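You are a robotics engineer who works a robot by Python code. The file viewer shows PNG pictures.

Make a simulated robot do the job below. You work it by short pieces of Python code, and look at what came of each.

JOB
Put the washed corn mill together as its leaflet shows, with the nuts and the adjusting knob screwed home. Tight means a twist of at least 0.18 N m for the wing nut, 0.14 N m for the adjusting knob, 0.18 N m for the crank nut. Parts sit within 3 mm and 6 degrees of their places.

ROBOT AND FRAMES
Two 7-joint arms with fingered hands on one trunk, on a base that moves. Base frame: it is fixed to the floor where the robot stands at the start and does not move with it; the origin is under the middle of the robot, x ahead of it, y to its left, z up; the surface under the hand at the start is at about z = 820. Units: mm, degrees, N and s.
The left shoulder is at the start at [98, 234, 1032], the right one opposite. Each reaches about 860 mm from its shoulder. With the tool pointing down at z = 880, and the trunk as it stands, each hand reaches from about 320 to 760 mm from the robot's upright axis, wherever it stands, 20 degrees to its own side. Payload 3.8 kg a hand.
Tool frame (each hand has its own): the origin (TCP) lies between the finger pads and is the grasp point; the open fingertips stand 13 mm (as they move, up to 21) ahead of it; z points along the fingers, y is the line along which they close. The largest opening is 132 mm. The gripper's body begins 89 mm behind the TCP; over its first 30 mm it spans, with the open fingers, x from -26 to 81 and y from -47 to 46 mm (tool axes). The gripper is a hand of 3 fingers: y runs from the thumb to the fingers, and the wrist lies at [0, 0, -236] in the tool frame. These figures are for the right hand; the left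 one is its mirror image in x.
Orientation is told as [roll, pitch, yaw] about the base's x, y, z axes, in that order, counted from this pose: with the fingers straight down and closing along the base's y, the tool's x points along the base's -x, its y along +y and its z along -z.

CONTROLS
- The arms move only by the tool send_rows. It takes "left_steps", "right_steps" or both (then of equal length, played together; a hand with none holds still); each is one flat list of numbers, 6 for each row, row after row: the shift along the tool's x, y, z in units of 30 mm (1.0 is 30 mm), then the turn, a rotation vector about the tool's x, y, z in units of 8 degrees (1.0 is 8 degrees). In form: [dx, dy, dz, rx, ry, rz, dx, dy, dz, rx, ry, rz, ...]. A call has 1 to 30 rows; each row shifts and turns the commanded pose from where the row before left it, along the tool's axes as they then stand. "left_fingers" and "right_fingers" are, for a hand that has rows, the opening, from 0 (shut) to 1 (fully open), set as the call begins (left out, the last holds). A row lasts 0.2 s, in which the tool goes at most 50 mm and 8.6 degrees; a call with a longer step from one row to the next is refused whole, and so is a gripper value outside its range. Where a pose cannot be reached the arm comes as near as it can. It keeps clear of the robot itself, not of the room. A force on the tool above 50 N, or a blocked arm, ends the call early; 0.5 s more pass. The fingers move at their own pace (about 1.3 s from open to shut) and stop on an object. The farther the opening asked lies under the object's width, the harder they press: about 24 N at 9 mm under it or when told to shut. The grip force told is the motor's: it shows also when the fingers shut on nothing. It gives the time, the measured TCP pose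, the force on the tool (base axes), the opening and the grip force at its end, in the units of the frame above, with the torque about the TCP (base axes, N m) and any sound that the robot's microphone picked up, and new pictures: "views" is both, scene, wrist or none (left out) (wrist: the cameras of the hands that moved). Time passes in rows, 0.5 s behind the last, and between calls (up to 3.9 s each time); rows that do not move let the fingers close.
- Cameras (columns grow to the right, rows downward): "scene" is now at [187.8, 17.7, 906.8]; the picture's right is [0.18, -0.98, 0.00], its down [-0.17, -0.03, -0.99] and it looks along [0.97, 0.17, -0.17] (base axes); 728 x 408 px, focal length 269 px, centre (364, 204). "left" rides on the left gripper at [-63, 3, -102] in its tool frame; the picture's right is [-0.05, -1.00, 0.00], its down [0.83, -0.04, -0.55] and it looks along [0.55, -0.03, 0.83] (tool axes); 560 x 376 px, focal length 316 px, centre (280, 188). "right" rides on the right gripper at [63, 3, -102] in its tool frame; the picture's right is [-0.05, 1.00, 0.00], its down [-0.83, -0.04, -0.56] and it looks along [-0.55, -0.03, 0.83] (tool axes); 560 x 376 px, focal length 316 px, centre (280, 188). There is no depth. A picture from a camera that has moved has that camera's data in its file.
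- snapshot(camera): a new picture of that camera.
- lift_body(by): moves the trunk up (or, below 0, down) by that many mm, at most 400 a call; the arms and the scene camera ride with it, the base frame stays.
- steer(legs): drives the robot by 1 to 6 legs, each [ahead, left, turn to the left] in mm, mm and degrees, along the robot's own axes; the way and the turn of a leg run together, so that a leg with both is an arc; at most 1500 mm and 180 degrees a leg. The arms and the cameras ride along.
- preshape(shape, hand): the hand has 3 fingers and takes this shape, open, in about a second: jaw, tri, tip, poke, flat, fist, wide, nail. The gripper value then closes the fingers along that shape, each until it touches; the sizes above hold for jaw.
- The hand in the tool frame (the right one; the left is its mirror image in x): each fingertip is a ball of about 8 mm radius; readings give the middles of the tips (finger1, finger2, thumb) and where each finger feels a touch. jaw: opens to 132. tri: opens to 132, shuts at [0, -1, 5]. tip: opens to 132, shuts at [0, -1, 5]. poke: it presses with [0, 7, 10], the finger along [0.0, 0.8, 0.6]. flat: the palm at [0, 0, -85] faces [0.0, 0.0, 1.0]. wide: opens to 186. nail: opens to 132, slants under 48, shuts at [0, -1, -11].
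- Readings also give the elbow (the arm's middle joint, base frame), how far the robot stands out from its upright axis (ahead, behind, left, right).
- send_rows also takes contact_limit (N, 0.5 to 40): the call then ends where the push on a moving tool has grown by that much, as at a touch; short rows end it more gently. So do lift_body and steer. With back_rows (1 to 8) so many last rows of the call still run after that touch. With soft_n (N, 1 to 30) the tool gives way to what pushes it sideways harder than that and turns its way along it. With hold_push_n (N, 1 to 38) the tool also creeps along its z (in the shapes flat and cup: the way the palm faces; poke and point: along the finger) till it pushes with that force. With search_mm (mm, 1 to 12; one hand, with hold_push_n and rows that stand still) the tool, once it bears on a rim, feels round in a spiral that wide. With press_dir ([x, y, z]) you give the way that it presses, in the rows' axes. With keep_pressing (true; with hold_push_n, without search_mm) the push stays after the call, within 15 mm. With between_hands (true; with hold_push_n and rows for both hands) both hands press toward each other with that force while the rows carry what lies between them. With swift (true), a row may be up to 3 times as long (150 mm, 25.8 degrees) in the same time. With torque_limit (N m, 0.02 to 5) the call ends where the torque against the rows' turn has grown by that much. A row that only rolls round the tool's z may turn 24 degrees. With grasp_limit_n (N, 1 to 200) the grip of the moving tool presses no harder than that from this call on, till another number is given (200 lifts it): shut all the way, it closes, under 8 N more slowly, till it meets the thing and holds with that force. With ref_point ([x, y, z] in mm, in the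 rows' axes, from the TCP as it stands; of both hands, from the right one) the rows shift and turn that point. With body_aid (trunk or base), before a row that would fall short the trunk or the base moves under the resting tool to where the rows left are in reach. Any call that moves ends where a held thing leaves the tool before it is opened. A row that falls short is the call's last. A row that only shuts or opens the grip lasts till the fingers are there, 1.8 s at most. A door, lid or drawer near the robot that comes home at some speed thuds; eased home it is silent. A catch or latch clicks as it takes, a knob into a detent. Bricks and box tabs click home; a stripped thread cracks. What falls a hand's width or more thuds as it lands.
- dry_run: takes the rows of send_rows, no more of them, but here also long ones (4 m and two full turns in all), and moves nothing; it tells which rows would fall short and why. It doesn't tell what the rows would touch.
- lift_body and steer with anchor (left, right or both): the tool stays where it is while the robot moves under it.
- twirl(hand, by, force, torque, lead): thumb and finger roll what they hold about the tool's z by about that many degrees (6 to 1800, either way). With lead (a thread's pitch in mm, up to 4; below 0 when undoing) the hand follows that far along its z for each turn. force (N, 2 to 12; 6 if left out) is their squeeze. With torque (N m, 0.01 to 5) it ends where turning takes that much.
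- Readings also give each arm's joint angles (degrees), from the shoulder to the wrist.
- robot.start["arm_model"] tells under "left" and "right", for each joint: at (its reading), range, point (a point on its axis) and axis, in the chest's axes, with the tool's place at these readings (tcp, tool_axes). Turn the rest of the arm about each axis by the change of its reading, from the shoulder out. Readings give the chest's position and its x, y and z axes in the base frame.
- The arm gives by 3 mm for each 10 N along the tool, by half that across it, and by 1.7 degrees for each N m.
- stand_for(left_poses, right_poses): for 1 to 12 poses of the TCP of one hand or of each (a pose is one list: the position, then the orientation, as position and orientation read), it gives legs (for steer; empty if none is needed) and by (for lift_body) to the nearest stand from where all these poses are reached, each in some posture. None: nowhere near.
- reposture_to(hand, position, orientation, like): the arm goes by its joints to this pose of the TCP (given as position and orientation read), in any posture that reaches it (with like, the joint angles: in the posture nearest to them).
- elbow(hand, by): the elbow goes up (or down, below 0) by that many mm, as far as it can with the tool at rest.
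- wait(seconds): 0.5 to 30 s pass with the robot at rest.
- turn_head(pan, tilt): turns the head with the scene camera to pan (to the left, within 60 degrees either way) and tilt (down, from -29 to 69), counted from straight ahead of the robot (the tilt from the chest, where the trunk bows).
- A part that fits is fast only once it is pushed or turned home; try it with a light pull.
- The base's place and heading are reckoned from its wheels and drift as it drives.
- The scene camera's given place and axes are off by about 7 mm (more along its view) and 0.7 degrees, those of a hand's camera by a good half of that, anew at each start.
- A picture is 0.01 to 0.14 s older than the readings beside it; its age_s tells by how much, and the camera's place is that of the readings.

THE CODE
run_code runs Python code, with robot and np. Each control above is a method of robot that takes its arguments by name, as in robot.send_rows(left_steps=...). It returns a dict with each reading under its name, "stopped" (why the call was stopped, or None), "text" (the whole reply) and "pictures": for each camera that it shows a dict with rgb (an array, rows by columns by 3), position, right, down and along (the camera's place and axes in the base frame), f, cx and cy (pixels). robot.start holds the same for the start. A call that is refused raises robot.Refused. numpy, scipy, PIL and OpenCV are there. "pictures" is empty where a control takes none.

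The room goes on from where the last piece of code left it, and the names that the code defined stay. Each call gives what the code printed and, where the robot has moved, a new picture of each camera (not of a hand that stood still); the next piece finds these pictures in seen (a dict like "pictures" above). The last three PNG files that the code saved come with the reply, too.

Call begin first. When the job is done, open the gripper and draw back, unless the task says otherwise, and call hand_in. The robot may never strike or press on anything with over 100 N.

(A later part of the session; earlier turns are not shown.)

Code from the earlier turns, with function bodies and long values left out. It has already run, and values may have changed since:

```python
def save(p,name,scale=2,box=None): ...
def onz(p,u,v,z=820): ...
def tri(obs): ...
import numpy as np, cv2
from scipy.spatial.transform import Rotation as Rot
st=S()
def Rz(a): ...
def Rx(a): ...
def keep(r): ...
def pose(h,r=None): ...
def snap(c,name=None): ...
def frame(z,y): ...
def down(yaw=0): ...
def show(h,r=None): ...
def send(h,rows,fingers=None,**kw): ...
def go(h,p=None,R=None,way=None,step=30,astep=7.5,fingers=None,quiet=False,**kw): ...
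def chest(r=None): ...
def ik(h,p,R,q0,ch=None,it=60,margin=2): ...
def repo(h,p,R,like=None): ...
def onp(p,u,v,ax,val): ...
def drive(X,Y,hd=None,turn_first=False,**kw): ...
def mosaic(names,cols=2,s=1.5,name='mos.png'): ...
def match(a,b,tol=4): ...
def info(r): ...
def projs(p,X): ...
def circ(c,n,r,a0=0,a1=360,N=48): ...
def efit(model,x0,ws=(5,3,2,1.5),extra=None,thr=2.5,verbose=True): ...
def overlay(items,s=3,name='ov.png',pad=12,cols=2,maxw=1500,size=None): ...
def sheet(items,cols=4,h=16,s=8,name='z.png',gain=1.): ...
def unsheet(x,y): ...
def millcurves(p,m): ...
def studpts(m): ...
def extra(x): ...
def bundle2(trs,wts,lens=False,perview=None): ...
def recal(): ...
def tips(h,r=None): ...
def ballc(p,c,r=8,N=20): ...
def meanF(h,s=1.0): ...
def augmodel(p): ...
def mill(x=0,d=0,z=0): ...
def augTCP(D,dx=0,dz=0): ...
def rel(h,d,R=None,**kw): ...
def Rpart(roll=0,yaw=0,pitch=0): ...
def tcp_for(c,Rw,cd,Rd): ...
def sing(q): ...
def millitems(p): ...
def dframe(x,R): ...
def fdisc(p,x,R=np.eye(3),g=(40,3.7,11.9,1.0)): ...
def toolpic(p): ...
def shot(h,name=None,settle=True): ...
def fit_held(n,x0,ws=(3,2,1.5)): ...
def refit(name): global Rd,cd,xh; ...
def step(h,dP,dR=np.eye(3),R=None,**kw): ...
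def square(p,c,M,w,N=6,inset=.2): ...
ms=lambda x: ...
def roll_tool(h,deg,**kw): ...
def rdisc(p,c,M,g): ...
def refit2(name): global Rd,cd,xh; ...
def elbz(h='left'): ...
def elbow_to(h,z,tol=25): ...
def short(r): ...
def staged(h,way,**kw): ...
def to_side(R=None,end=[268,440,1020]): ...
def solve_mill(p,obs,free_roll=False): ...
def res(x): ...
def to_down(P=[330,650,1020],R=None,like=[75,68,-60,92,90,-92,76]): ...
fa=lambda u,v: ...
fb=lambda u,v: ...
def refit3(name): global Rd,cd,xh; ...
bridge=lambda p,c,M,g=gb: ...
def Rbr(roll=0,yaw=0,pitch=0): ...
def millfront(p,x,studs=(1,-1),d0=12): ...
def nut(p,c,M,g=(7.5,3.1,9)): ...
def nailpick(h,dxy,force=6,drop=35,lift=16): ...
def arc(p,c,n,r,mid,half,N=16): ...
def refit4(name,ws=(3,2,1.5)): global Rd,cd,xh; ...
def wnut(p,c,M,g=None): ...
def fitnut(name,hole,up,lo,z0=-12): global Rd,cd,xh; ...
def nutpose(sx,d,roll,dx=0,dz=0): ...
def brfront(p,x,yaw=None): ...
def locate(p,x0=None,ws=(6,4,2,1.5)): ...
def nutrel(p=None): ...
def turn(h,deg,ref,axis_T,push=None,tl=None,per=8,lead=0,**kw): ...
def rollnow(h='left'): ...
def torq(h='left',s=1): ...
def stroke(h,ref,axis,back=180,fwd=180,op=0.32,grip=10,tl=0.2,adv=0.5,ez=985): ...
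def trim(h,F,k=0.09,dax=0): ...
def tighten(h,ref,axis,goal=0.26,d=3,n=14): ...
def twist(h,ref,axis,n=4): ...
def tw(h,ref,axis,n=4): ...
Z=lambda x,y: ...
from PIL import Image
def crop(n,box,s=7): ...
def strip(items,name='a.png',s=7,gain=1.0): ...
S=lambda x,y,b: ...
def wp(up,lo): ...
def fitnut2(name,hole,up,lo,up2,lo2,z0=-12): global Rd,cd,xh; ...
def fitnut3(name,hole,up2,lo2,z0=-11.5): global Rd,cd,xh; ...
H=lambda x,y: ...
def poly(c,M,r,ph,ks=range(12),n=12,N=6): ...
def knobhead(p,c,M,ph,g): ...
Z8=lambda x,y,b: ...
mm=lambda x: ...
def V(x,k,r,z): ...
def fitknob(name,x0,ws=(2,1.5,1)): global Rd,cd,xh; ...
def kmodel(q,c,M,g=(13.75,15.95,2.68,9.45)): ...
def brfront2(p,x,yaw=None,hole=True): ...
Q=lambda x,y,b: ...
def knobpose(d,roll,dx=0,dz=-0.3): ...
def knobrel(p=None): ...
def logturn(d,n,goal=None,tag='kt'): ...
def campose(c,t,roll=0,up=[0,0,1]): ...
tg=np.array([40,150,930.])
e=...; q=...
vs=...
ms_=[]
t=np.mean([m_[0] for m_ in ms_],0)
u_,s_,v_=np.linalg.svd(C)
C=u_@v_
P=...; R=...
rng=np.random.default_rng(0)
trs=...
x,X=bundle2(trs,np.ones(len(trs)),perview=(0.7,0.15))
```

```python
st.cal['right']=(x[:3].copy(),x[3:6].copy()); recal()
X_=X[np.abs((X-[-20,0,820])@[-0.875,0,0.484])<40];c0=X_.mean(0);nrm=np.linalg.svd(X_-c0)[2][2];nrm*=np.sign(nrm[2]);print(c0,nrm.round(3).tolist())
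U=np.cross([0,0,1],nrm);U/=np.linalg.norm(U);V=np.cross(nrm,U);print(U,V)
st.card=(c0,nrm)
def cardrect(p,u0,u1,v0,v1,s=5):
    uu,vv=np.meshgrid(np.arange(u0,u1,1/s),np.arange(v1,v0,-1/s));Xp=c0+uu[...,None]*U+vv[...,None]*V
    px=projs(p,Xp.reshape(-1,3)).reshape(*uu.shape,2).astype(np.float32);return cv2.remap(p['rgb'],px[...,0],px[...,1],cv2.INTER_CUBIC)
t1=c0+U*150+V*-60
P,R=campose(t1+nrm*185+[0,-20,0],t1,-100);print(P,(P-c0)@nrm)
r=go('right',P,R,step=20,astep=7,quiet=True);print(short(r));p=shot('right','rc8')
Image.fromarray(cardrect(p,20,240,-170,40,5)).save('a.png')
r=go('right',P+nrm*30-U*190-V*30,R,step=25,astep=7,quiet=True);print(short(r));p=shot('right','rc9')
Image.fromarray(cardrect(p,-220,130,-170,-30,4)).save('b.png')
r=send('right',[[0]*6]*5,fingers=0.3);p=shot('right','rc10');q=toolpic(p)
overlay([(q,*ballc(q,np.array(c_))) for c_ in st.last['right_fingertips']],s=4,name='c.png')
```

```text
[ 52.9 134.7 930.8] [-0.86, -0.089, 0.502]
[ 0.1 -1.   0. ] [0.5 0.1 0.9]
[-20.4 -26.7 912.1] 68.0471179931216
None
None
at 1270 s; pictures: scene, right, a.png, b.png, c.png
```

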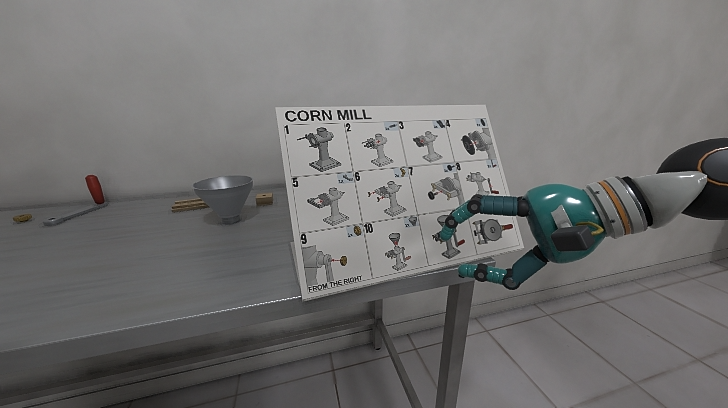

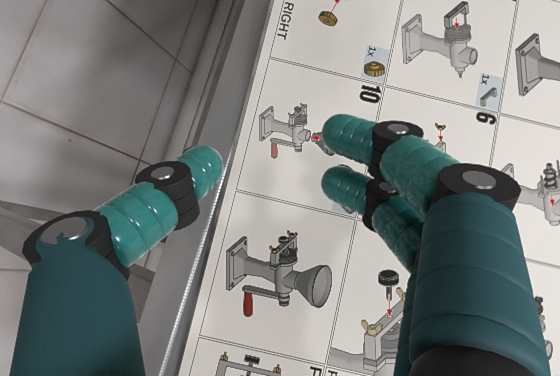

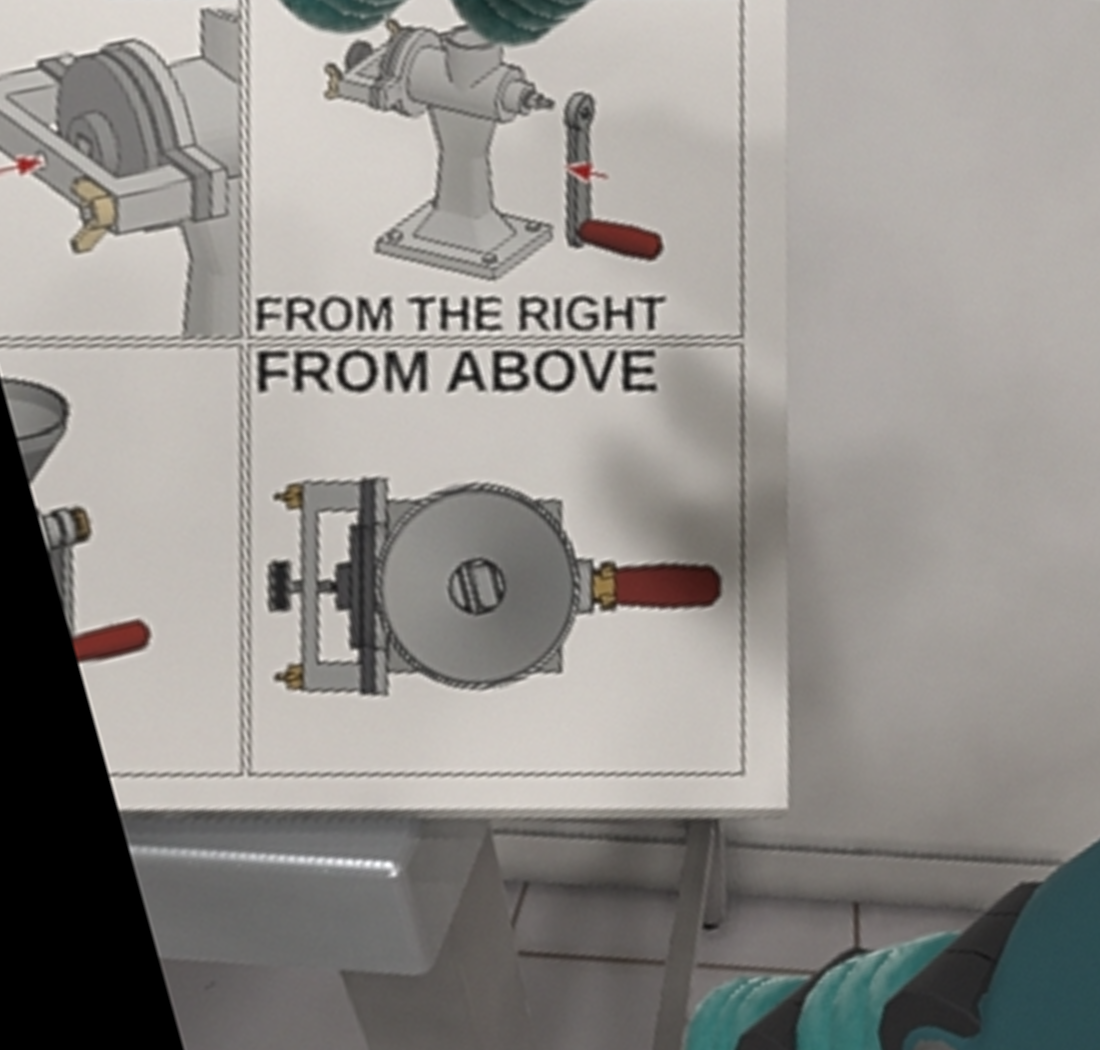

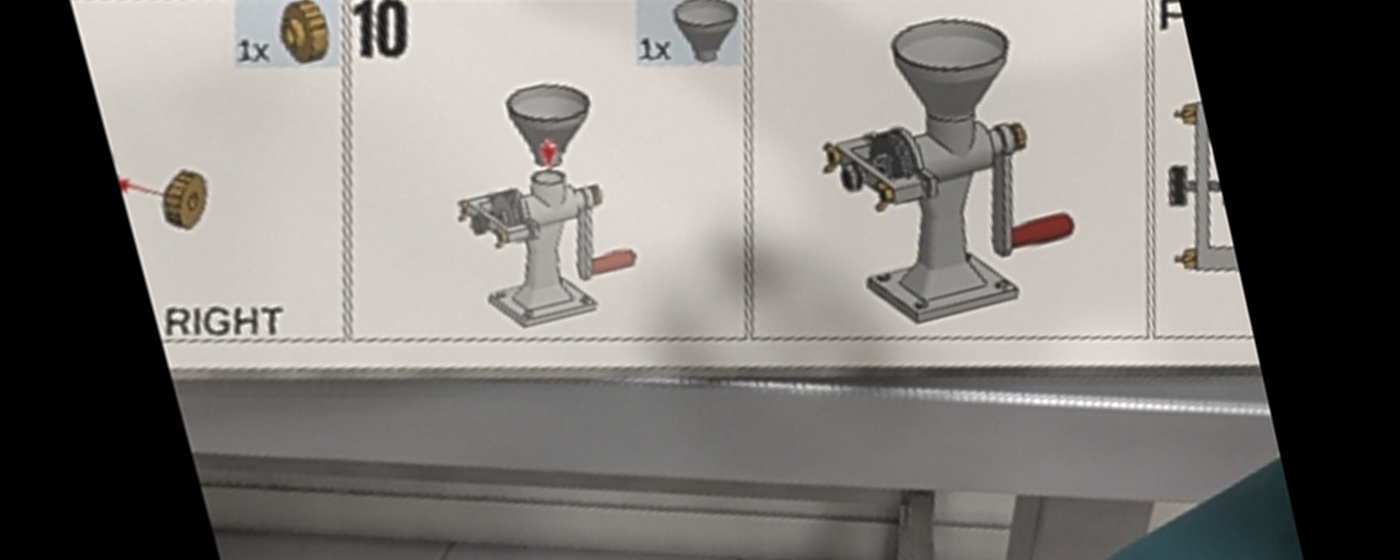

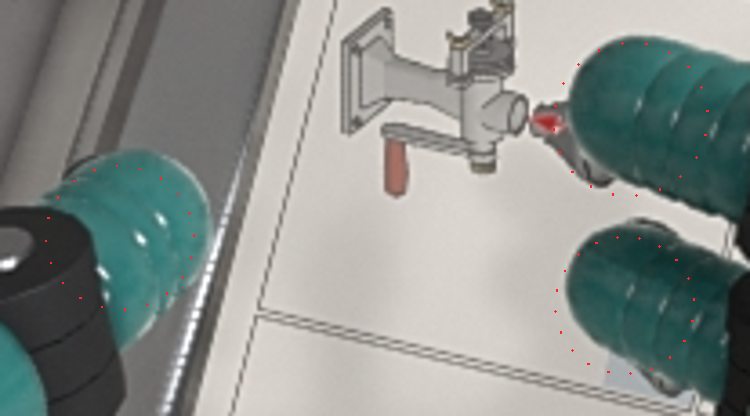

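```python
r=go('right',way=[([-120,120,980],pose('right')[1]),([-150,60,1060],down(80))],step=25,astep=7); info(r)
r=keep(robot.turn_head(pan=-60,tilt=25)); ps=snap('scene'); save(ps,'a.png',2)
r=drive(-450,-50,0)
ps=snap('scene'); save(ps,'b.png',2)
```

```text
right t=1275.2 p=[-148.6   59.6 1059.8] z=[0.0, 0.002, -1.0] y=[-0.986, 0.167, 0.0] F=[ 0.1 -0.4  0.2] M=[0.03, 0.0, -0.02] w=39.1 g=0.0 elb=[-361. -135. 1222.] q=[70.5, 80.3, -42.4, 108.7, 98.9, -103.9, -122.6] 
  > right joints allow a turn about the tool's z of: [290.0, -50.0]
base [-447.   -44.2   -0.2] None [478.0, 280.0, 593.0, 585.0]
at 1281 s; pictures: scene, right, left, a.png, b.png
```

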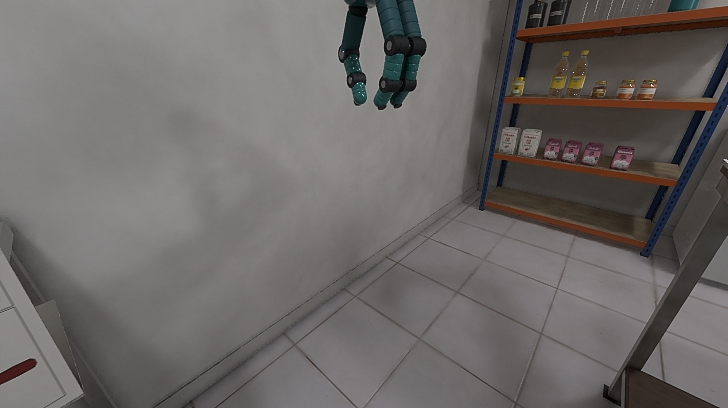

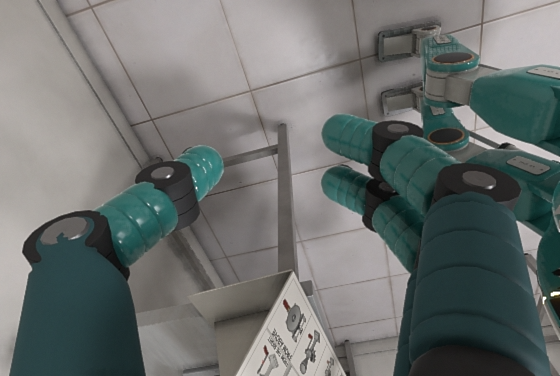

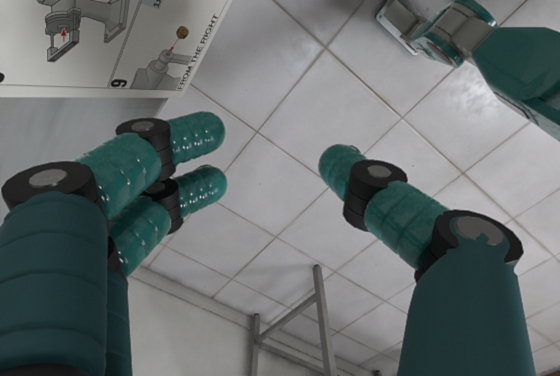

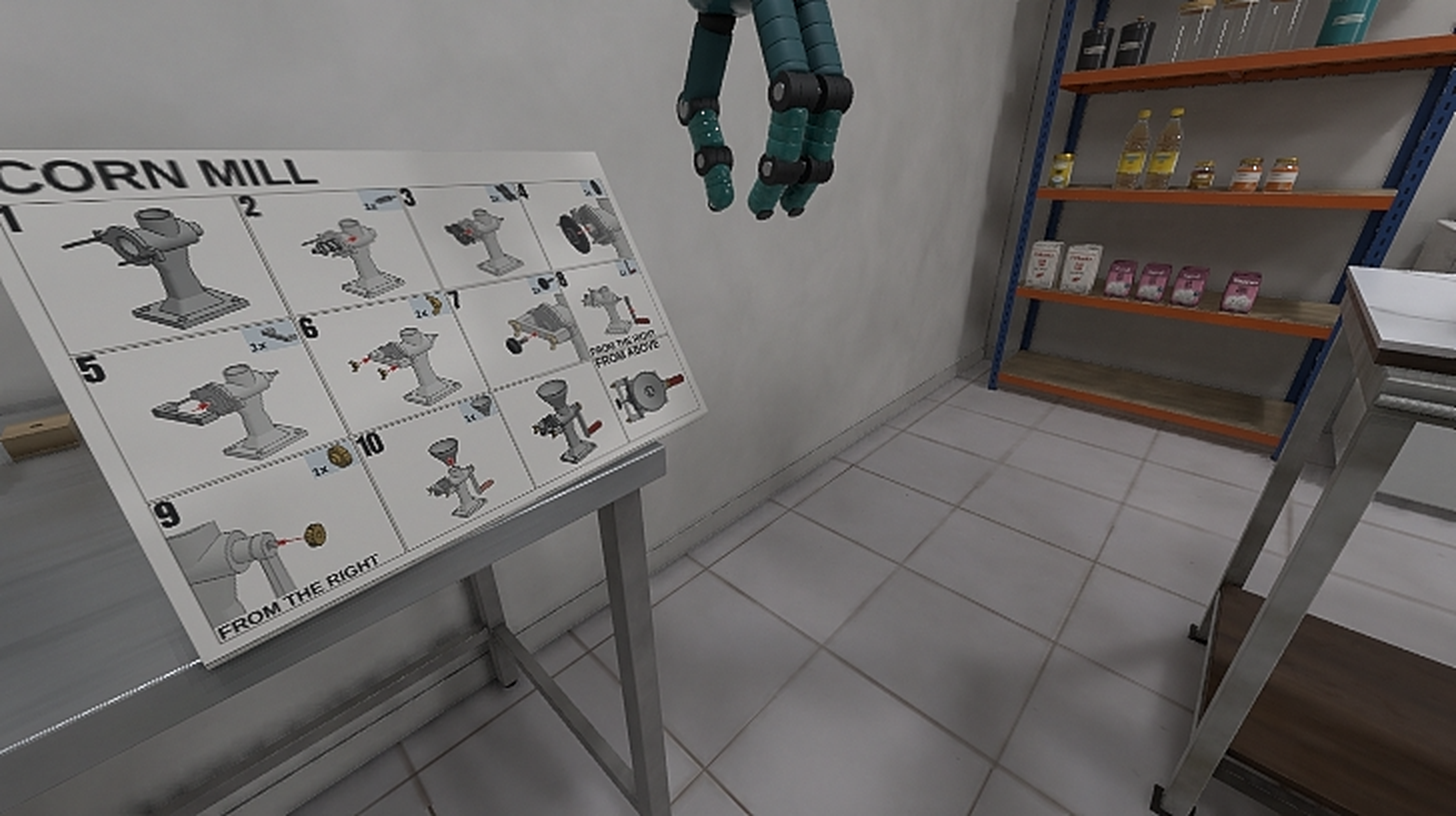

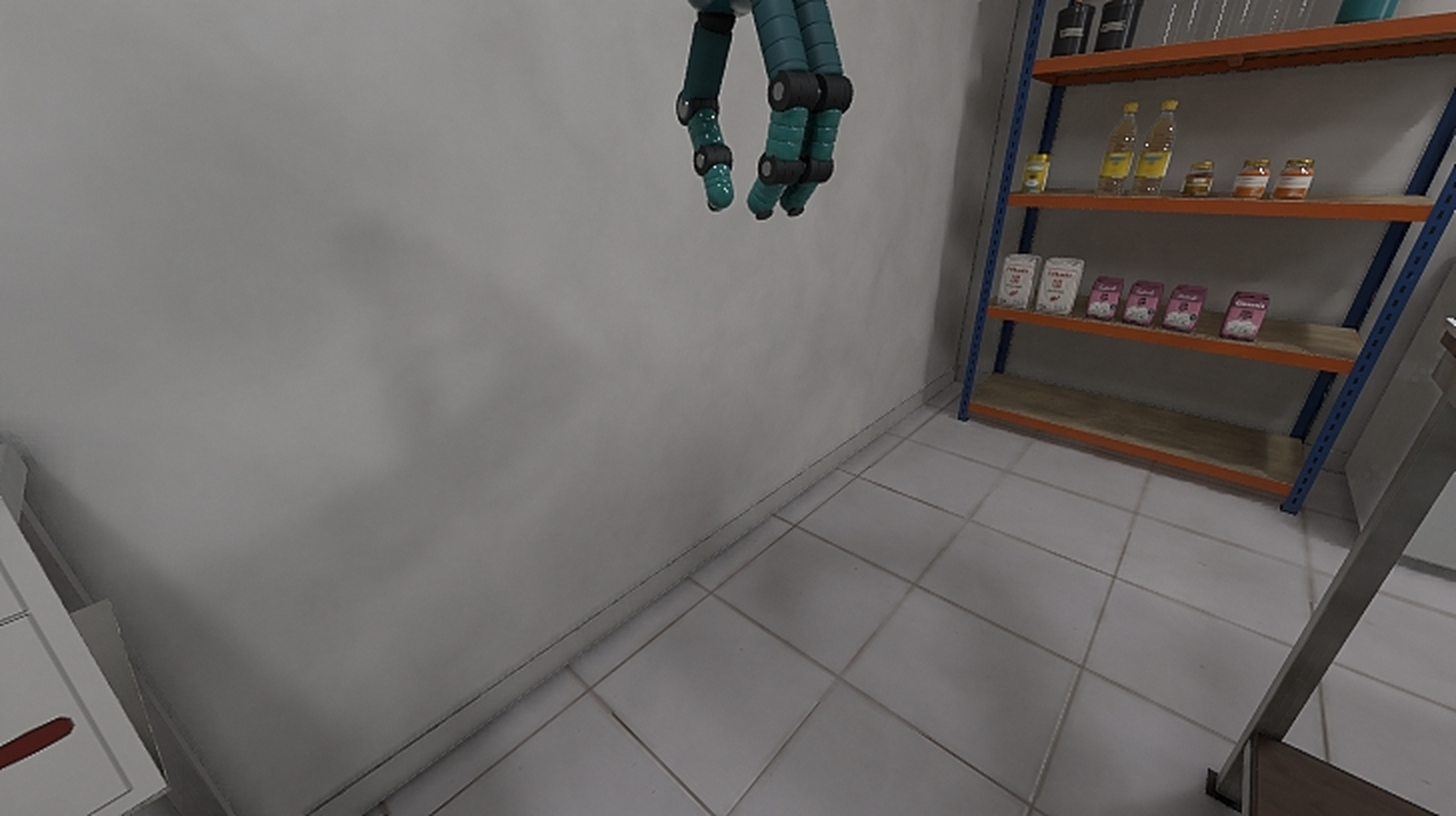

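```python
print(onz(ps,1213/2,790/2,0), onz(ps,1450/2,322/2,820))
r=drive(-420,-170,0)
r=drive(-420,-170,38); show('right'); show('left')
r=drive(-285,-232,38); show('right'); show('left')
r=keep(robot.turn_head(pan=-10,tilt=20))
```

```text
[ -498.2 -1182.1     0. ] [ -529.7 -1591.6   820. ]
base [-422.3 -170.3   -0.3] None [478.0, 280.0, 592.0, 586.0]
base [-422.1 -166.9   37.1] None [478.0, 280.0, 592.0, 585.0]
right t=1286.0 p=[ 103.2 -178.9 1060.6] z=[-0.002, 0.005, -1.0] y=[-0.896, -0.443, 0.0] F=[ 0.6 -0.1  1.1] M=[0.01, -0.0, 0.01] w=39.1 g=0.1 elb=[  43. -457. 1218.] q=[70.4, 80.3, -42.3, 108.8, 99.0, -103.9, -122.5] 
left t=1286.0 p=[-314.2  307.  1059.8] z=[-0.002, -0.001, -1.0] y=[0.259, 0.966, -0.002] F=[-0.2 -0.6  0.9] M=[0.02, 0.0, 0.02] w=35.9 g=0.0 elb=[-604.  351. 1245.] q=[75.0, 86.7, -49.1, 118.0, 104.3, -98.4, 89.1] 
base [-281.2 -236.    38.5] None [478.0, 280.0, 593.0, 585.0]
right t=1288.4 p=[ 240.7 -235.7 1060.5] z=[-0.002, 0.003, -1.0] y=[-0.889, -0.459, 0.0] F=[0.2 0.3 0.3] M=[0.01, -0.03, 0.0] w=39.1 g=0.0 elb=[ 186. -521. 1218.] q=[70.4, 80.3, -42.3, 108.8, 99.0, -103.8, -122.5] 
left t=1288.4 p=[-185.1  241.5 1061. ] z=[-0.0, -0.002, -1.0] y=[0.242, 0.97, -0.002] F=[-0.5 -0.3  0.6] M=[0.02, -0.01, 0.01] w=35.9 g=0.1 elb=[-476.  280. 1249.] q=[75.0, 86.6, -49.1, 118.0, 104.3, -98.4, 89.1]
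at 1290 s; pictures: scene, right, left
```

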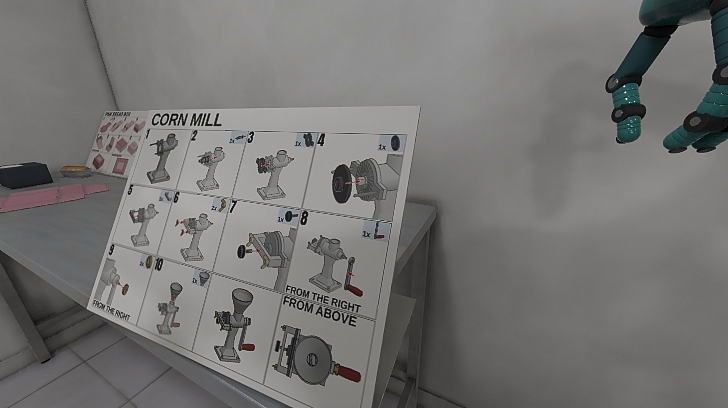

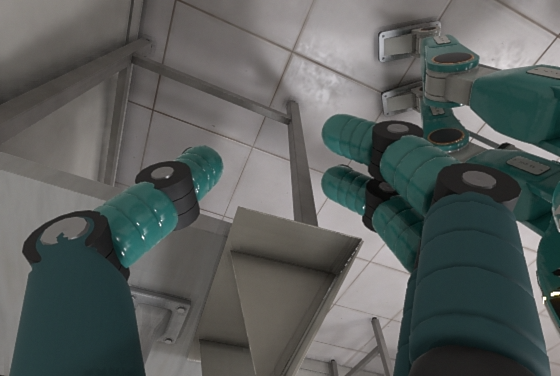

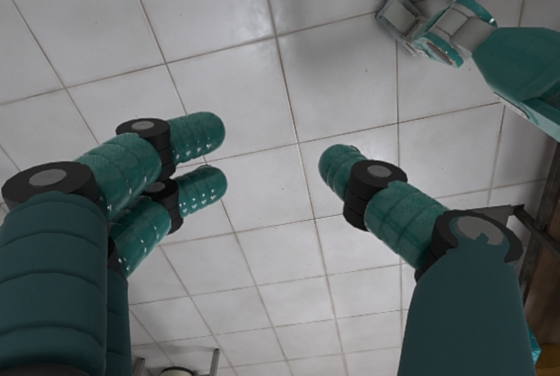

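```python
def sideR(roll=0):  # tool z=+Y; roll>0 = clockwise seen along +Y; roll 0: camera on top
    return Rot.from_rotvec([0,np.radians(roll),0]).as_matrix()@frame([0,1,0],[1,0,0])
def rollR():
    R=Rz(st.my).T@pose('right')[1];return np.degrees(np.arctan2(-R[2,1],R[0,1]))
def to_sideR(end,R=None,**kw):
    R=sideR(0) if R is None else R
    return staged('right',[([325,-120,1020],Rx(-65)@R,1150),([300,-70,1030],Rx(-42)@R,1080),([285,-20,1030],Rx(-20)@R,1020),(end,R,1000)],**kw)
r=go('right',way=[([280,-220,1040],down(30)),([320,-190,1020],down(-90))],step=25,astep=8,fingers=0.7)
print(to_sideR([268,40,1005]))
p=shot('right','c1'); save(p,'a.png',2)
```

```text
right t=1295.4 p=[ 322.2 -189.3 1021.1] z=[-0.007, 0.002, -1.0] y=[1.0, 0.004, -0.007] F=[-0.   0.6 -0.1] M=[0.0, 0.05, 0.0] w=92.2 g=0.1 elb=[ 204. -459. 1200.] q=[75.0, 68.9, -50.9, 86.4, 89.9, -101.2, 71.9] 
    [ 323. -121. 1020.] 1174 [ 66.  71. -43.  91.  94. -78.  71.]
    [ 300.  -70. 1029.] 1086 [ 46.  62. -19.  99.  88. -66.  70.]
    [ 285.  -20. 1029.] 1016 [ 36.  50. -12.  99.  89. -48.  59.]
    [ 267.   41. 1006.] 939 [ 31.  30.  -8.  90. 101. -39.  30.]
True
at 1302 s; pictures: scene, right, a.png
```

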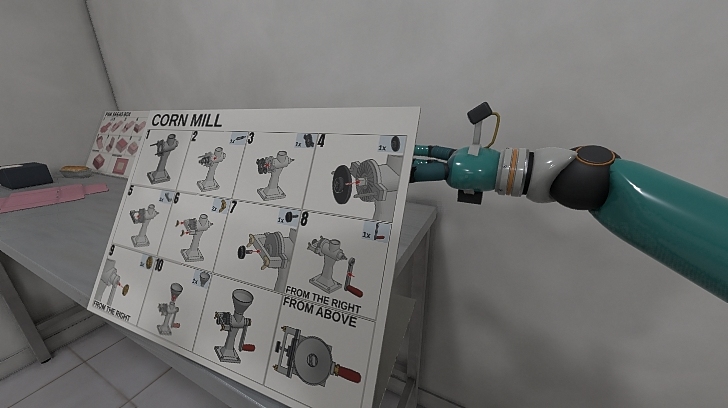

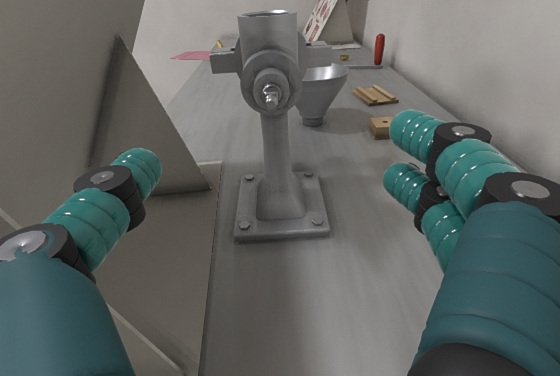

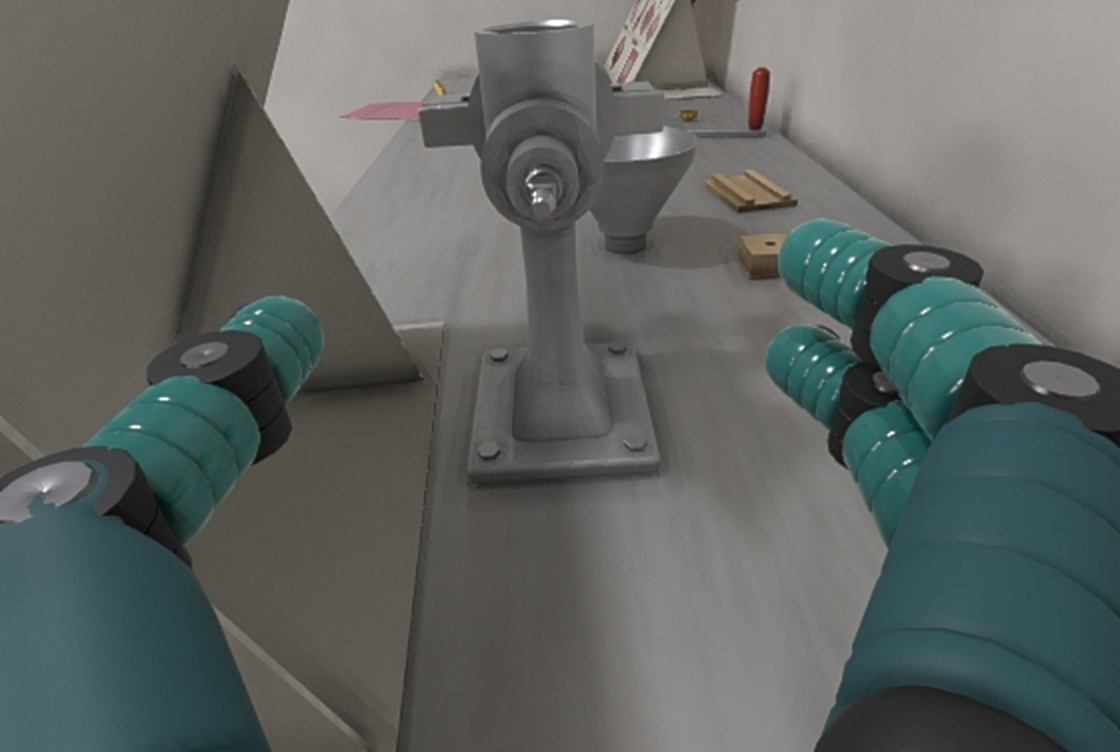

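```python
p=st.pics['c1'];print(onp(p,271,100,1,133), [onz(p,*H(*u),833).round() for u in [(498,354),(617,347),(488,449),(635,441)]])
tip=onp(p,271,100,1,133)
r=go('right',[tip[0],110,975],sideR(0),step=15,quiet=True);p=shot('right','c2');save(p,'a.png',2)
r=go('right',[tip[0],125,1025],Rx(-45)@sideR(0),step=15,quiet=True);print(short(r));p=shot('right','c3');save(p,'b.png',2)
r=go('right',way=[([tip[0]+5,95,1000],sideR(20)),([tip[0]+15,105,990],sideR(80))],step=15,quiet=True);print(short(r));p=shot('right','c4');save(p,'c.png',2);show('right')
```

```text
[ 264.3  133.  1002.9] [array([216., 316., 833.]), array([300., 319., 833.]), array([219., 213., 833.]), array([303., 215., 833.])]
None
None
right t=1310.2 p=[278.8 105.7 990.4] z=[0.003, 1.0, -0.005] y=[0.175, -0.006, -0.984] F=[0.2 0.3 0.2] M=[-0.03, 0.02, 0.02] w=92.2 g=0.0 elb=[ 104. -373.  952.] q=[40.4, 25.9, -14.6, 76.2, 104.3, -34.7, 101.9]
at 1310 s; pictures: scene, right, a.png, b.png, c.png
```

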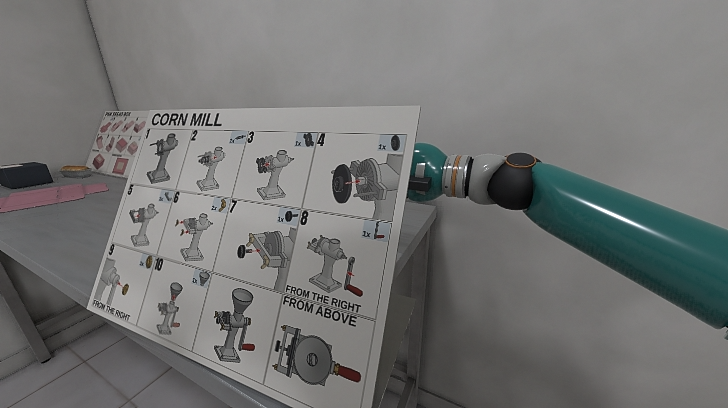

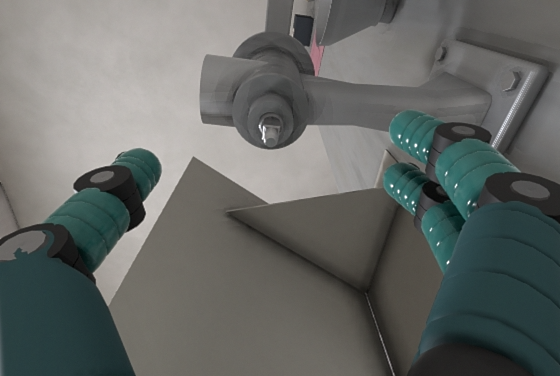

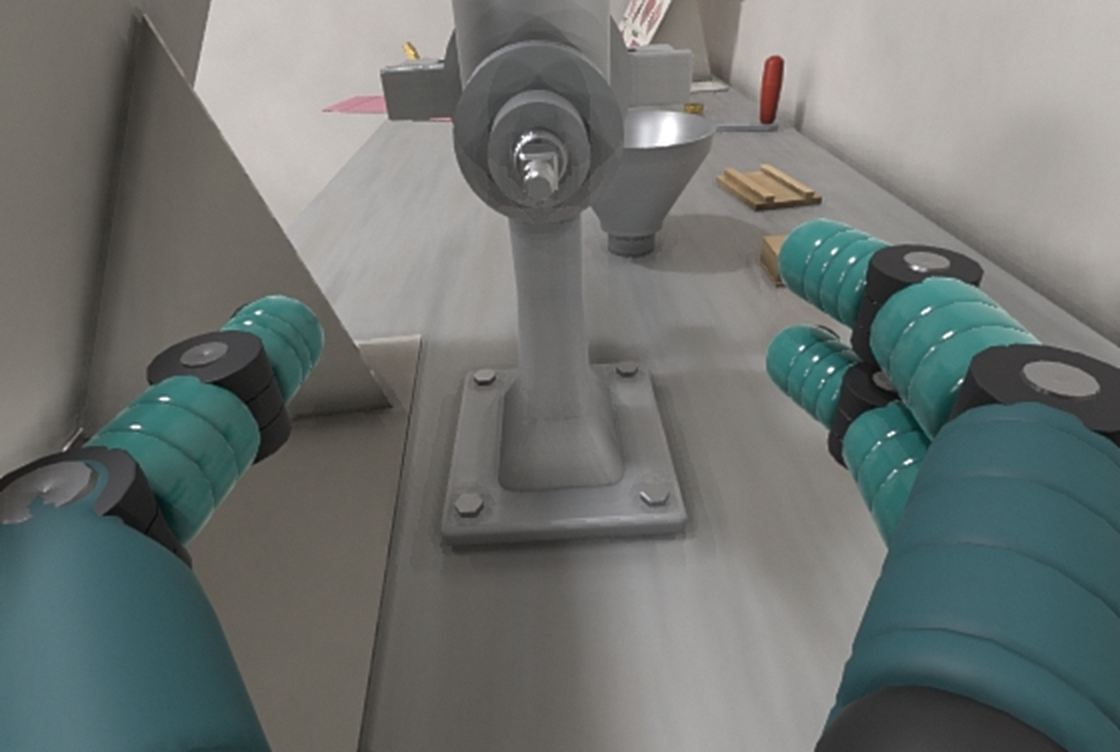

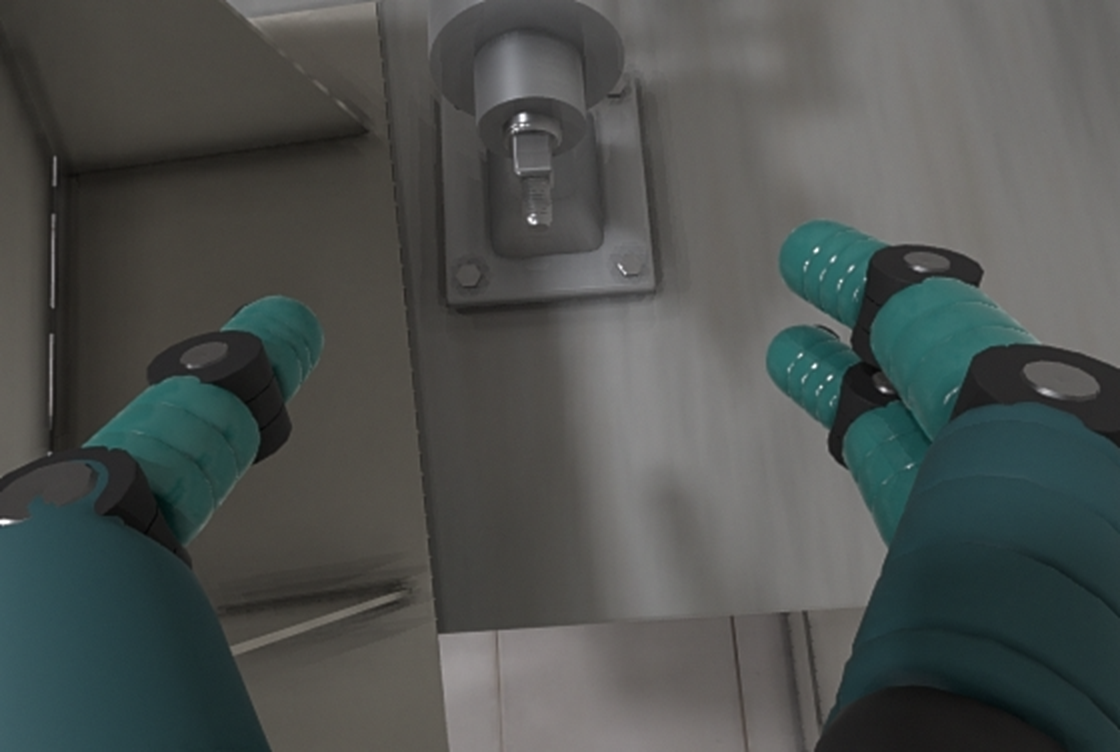

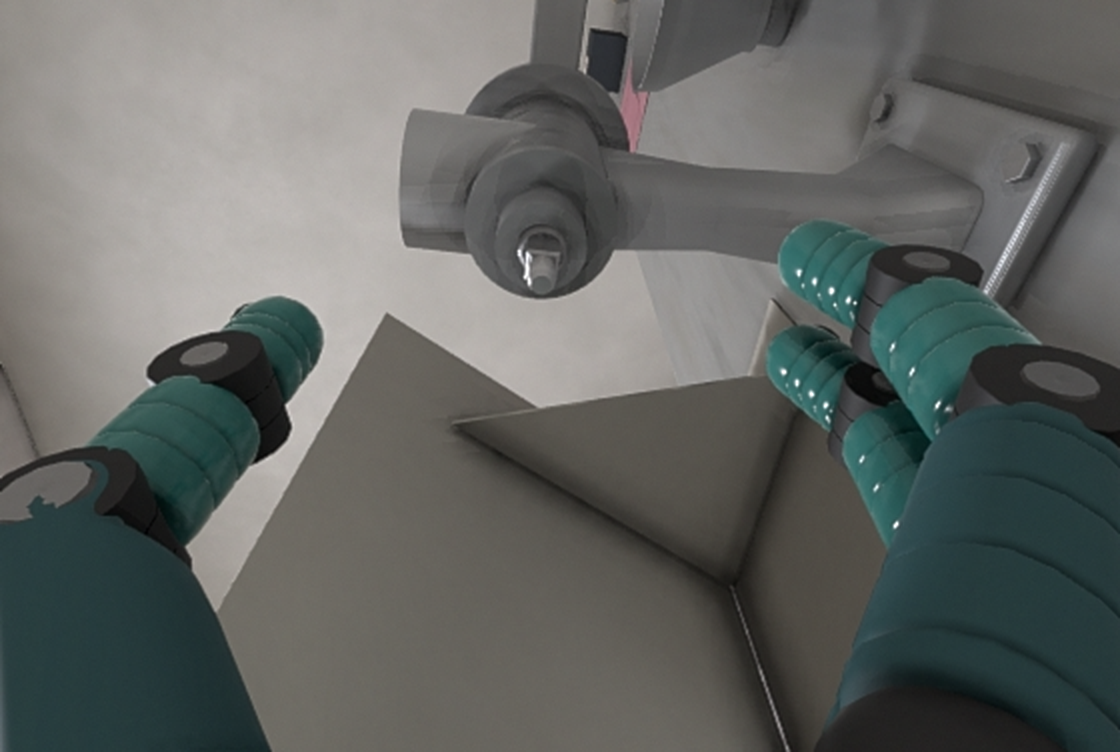

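```python
strip([('c2',(238,38,302,118)),('c3',(234,38,298,118)),('c4',(238,82,302,162))],'a.png',s=9,gain=1.5)
print(tri([(st.pics['c1'],*H(542,204)),(st.pics['c2'],*H(540,188)),(st.pics['c3'],*H(539,219)),(st.pics['c4'],*H(543,282))]))
B_=[]
for obs in [[('c1',498,354),('c2',484,376)],[('c1',617,347),('c2',627,368),('c3',616,87),('c4',882,107)],[('c1',488,449),('c2',468,503),('c3',468,276)],[('c1',635,441),('c2',654,494),('c3',629,265),('c4',1020,163)]]:
    o=tri([(st.pics[n],*H(u,v)) for n,u,v in obs]);print(o);B_.append(o[0])
```

```text
(array([263. , 166.8, 989.5]), [array([1. , 1.1]), array([ 0.1, -1.4]), array([-0.8, -0.4]), array([-0. ,  0.7])])
(array([212.7, 336.4, 820.4]), [array([0.1, 0.1]), array([-0.1, -0.1])])
(array([301.3, 314.9, 835.4]), [array([ 0.8, -0.1]), array([0.7, 0.4]), array([-0.5, -0.6]), array([-0.3,  1.7])])
(array([219.7, 208.5, 836.7]), [array([ 0.1, -0.1]), array([-0.3,  0.2]), array([ 0.1, -0.1])])
(array([303.5, 211.9, 835. ]), [array([0.3, 0.2]), array([0.3, 0. ]), array([ 0.6, -0.6]), array([-0.6,  2. ])])
at 1310 s; pictures: a.png
```

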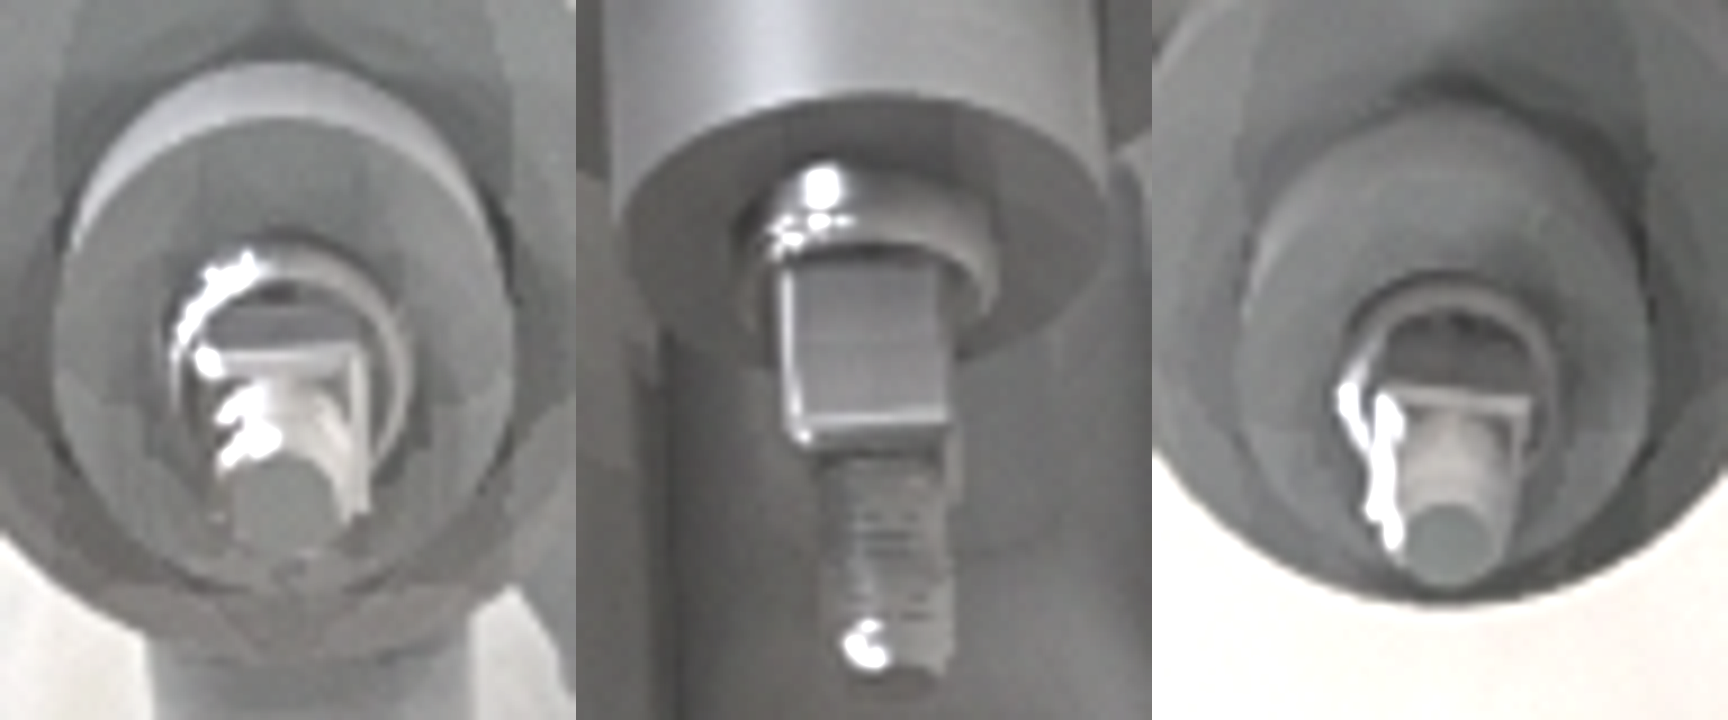

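```python
Z9=lambda x,y,b:(b[0]+x/9-.445,b[1]+y/9-.445)
c1,c2,c3,c4=[st.pics[n] for n in('c1','c2','c3','c4')]
tp_=tri([(c2,*Z9(288,510,(238,38))),(c3,*Z9(321,682,(234,38))),(c4,*Z9(298,545,(238,82)))]);print(tp_)
for u2,u3 in [((200,352),(221,420)),((362,345),(372,412))]: print(tri([(c2,*Z9(*u2,(238,38))),(c3,*Z9(*u3,(234,38)))]))
print(onz(c3,*Z9(207,268,(234,38)),994.6),onz(c3,*Z9(364,262,(234,38)),994.6))
print(tri([(c2,*Z9(283,113,(238,38))),(c3,*Z9(289,92,(234,38)))]), tri([(c2,*H(539,41)),(c3,*H(527,-5))]))
def rear(p,A,yaw,g,tipon=True,sq=True):
    M=Rz(yaw);a=M[:,1];s1,s3,r3,s4,r4=g[:5];o=[]
    if tipon: o.append((p,*circ(A,a,2.9,N=14)))
    if sq: o+=square(p,A+a*s1,np.column_stack([M[:,0],M[:,2],-a]),10,N=5)
    o.append((p,*circ(A+a*s3,a,r3,N=40)));o.append((p,*circ(A+a*s4,a,r4,N=60)))
    return o
def mm(x):
    o=[]
    for i,p in enumerate((c1,c2,c3,c4)): o+=rear(p,x[:3]+x[9+3*i:12+3*i],x[3],x[4:9])
    return o
x=efit(mm,[*tp_[0],1.8,16,33,15,53,29]+[0]*12,ws=(4,3,2,1.5),extra=lambda x:np.r_[x[9:]*1.0,(x[3]-1.8)*1]);print(x.round(2).tolist(),efit.sd.round(2).tolist())
overlay(mm(x),s=6,cols=2)
```

```text
(array([263.3, 164.4, 989.6]), [array([ 0.7, -0.6]), array([-0.1, -0.2]), array([0.4, 0.8])])
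(array([257.9, 178.4, 994.7]), [array([ 0.5, -0. ]), array([-0.5,  0. ])])
(array([267.1, 178.6, 994.6]), [array([-0.3, -0. ]), array([ 0.3, -0. ])])
[257.6 188.2 994.6] [266.8 188.1 994.6]
(array([ 263.1,  192. , 1005.2]), [array([ 0.2, -0. ]), array([-0.3,  0. ])]) (array([ 263.5,  209.4, 1018.1]), [array([-0., -0.]), array([-0., -0.])])
fit n 407 med 0.221
[263.15, 163.4, 990.07, 1.55, 13.91, 29.29, 14.86, 51.62, 27.78, -0.13, -4.11, 0.75, -0.12, -0.07, -0.34, 0.51, 0.03, -0.04, 0.09, 0.06, 0.1] [0.24, 0.37, 0.34, 0.11, 0.15, 0.2, 0.05, 0.25, 0.07, 0.23, 0.74, 0.36, 0.23, 0.27, 0.3, 0.24, 0.28, 0.3, 0.24, 0.27, 0.33]
at 1310 s; pictures: ov.png
```

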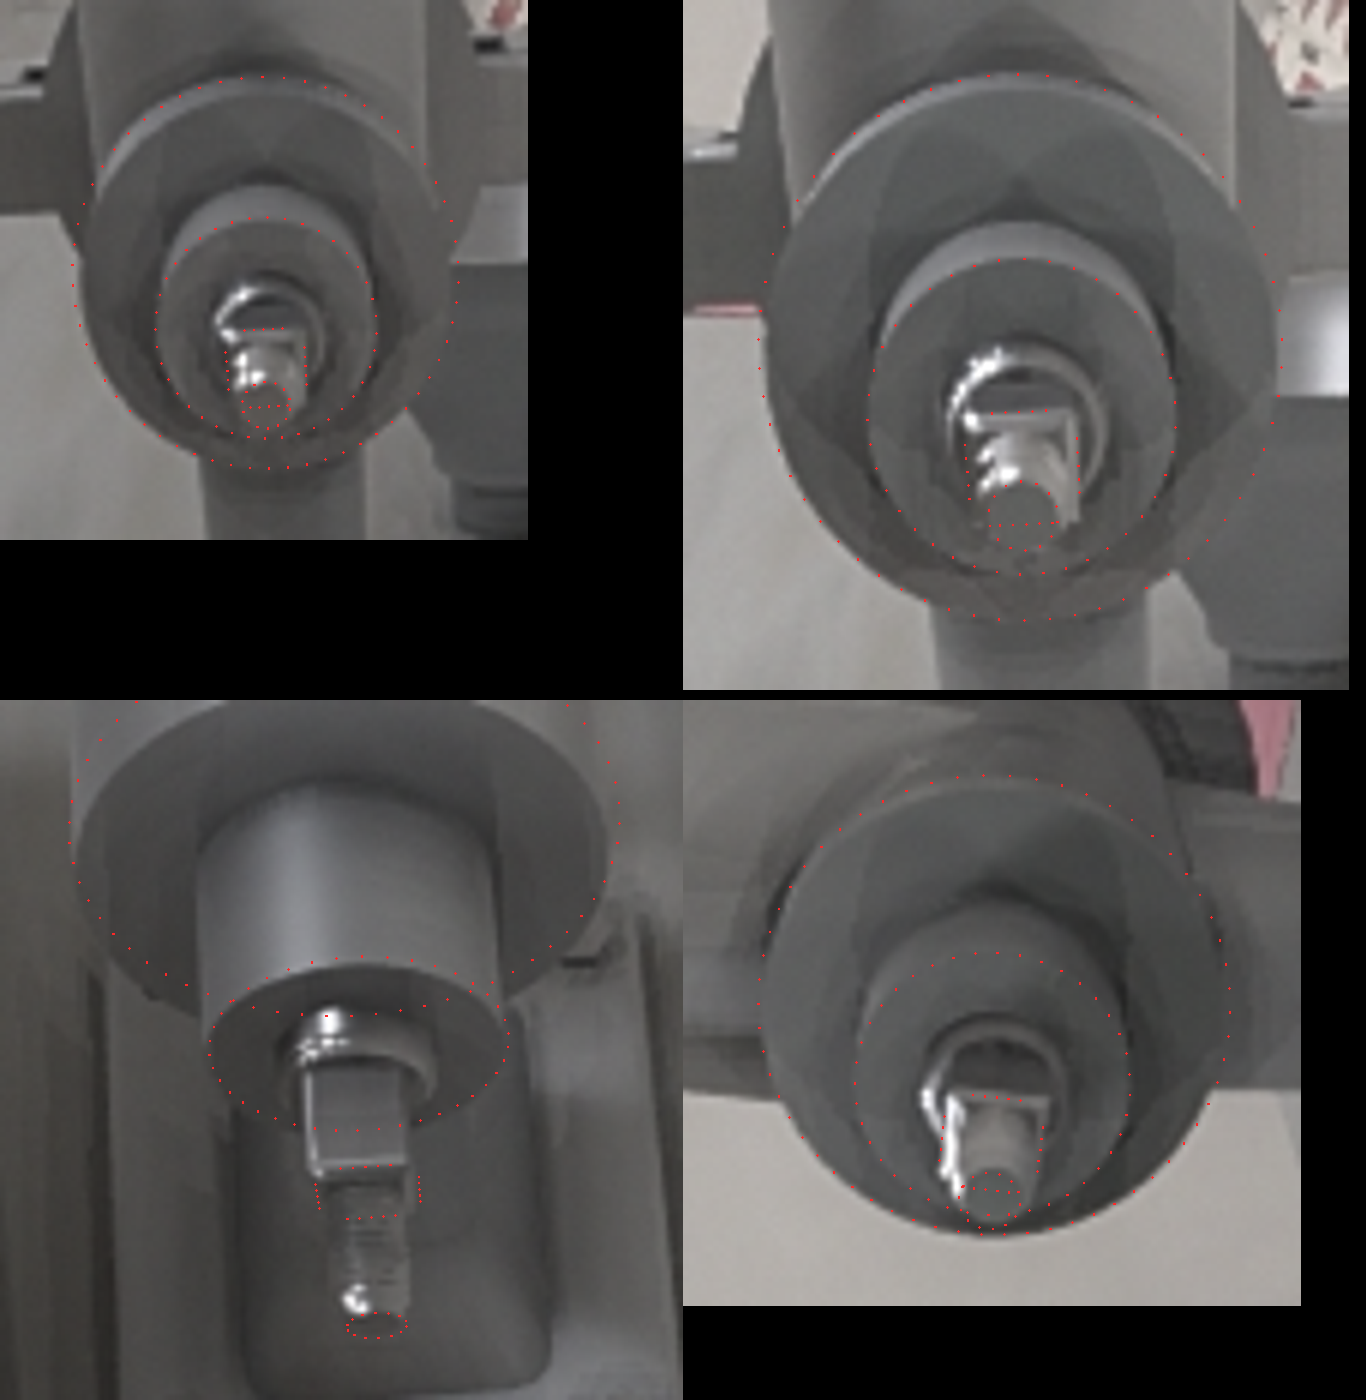

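```python
x0=x.copy();x0[7]=48;x0[8]=27.2;x0[9:]=0
x=efit(mm,x0,ws=(1.5,1.2,1),extra=lambda x:np.r_[x[9:]*1.5,(x[3]-1.6)*2]);print(x.round(2).tolist())
overlay(mm(x),s=5,cols=4,name='a.png')
st.A=x[:3].copy();st.ry=x[3];st.rg=x[4:9].copy()
def to_downR(P=[260,-230,1050],R=None,like=[75,68,-55,92,90,-98,76]):
    R=down(-90) if R is None else R
    P0,R0_=pose('right')
    r=go('right',way=[([P0[0],min(P0[1],st.A[1]-90),P0[2]+10],R0_),([285,10,1060],sideR(0))],step=20,quiet=True);show('right')
    q,e=ik('right',P,R,like);return repo('right',P,R,q)
r=to_downR(P=[200,-235,1075])
```

```text
fit n 444 med 0.126
[263.07, 163.73, 989.75, 1.52, 13.76, 28.39, 14.87, 47.53, 26.73, -0.27, -0.17, -0.24, -0.06, 0.07, -0.01, 0.12, -0.06, 0.04, 0.56, 0.12, 0.45]
right t=1313.3 p=[ 284.9    8.6 1058.7] z=[0.002, 1.0, 0.003] y=[1.0, -0.002, -0.008] F=[ 0.1  1.5 -0.3] M=[0.01, 0.01, 0.02] w=92.2 g=0.1 elb=[ 107. -447.  953.] q=[31.9, 34.8, -3.4, 94.7, 98.2, -42.3, 39.0] 
right t=1315.6 p=[ 199.8 -235.4 1076.1] z=[0.003, 0.002, -1.0] y=[1.0, -0.002, 0.003] F=[ 0.4  0.2 -0.2] M=[0.0, 0.0, -0.01] w=92.2 g=0.1 elb=[ 182. -526. 1235.] q=[74.0, 82.4, -43.8, 116.4, 103.8, -103.1, 92.3]
at 1316 s; pictures: scene, right, a.png
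```

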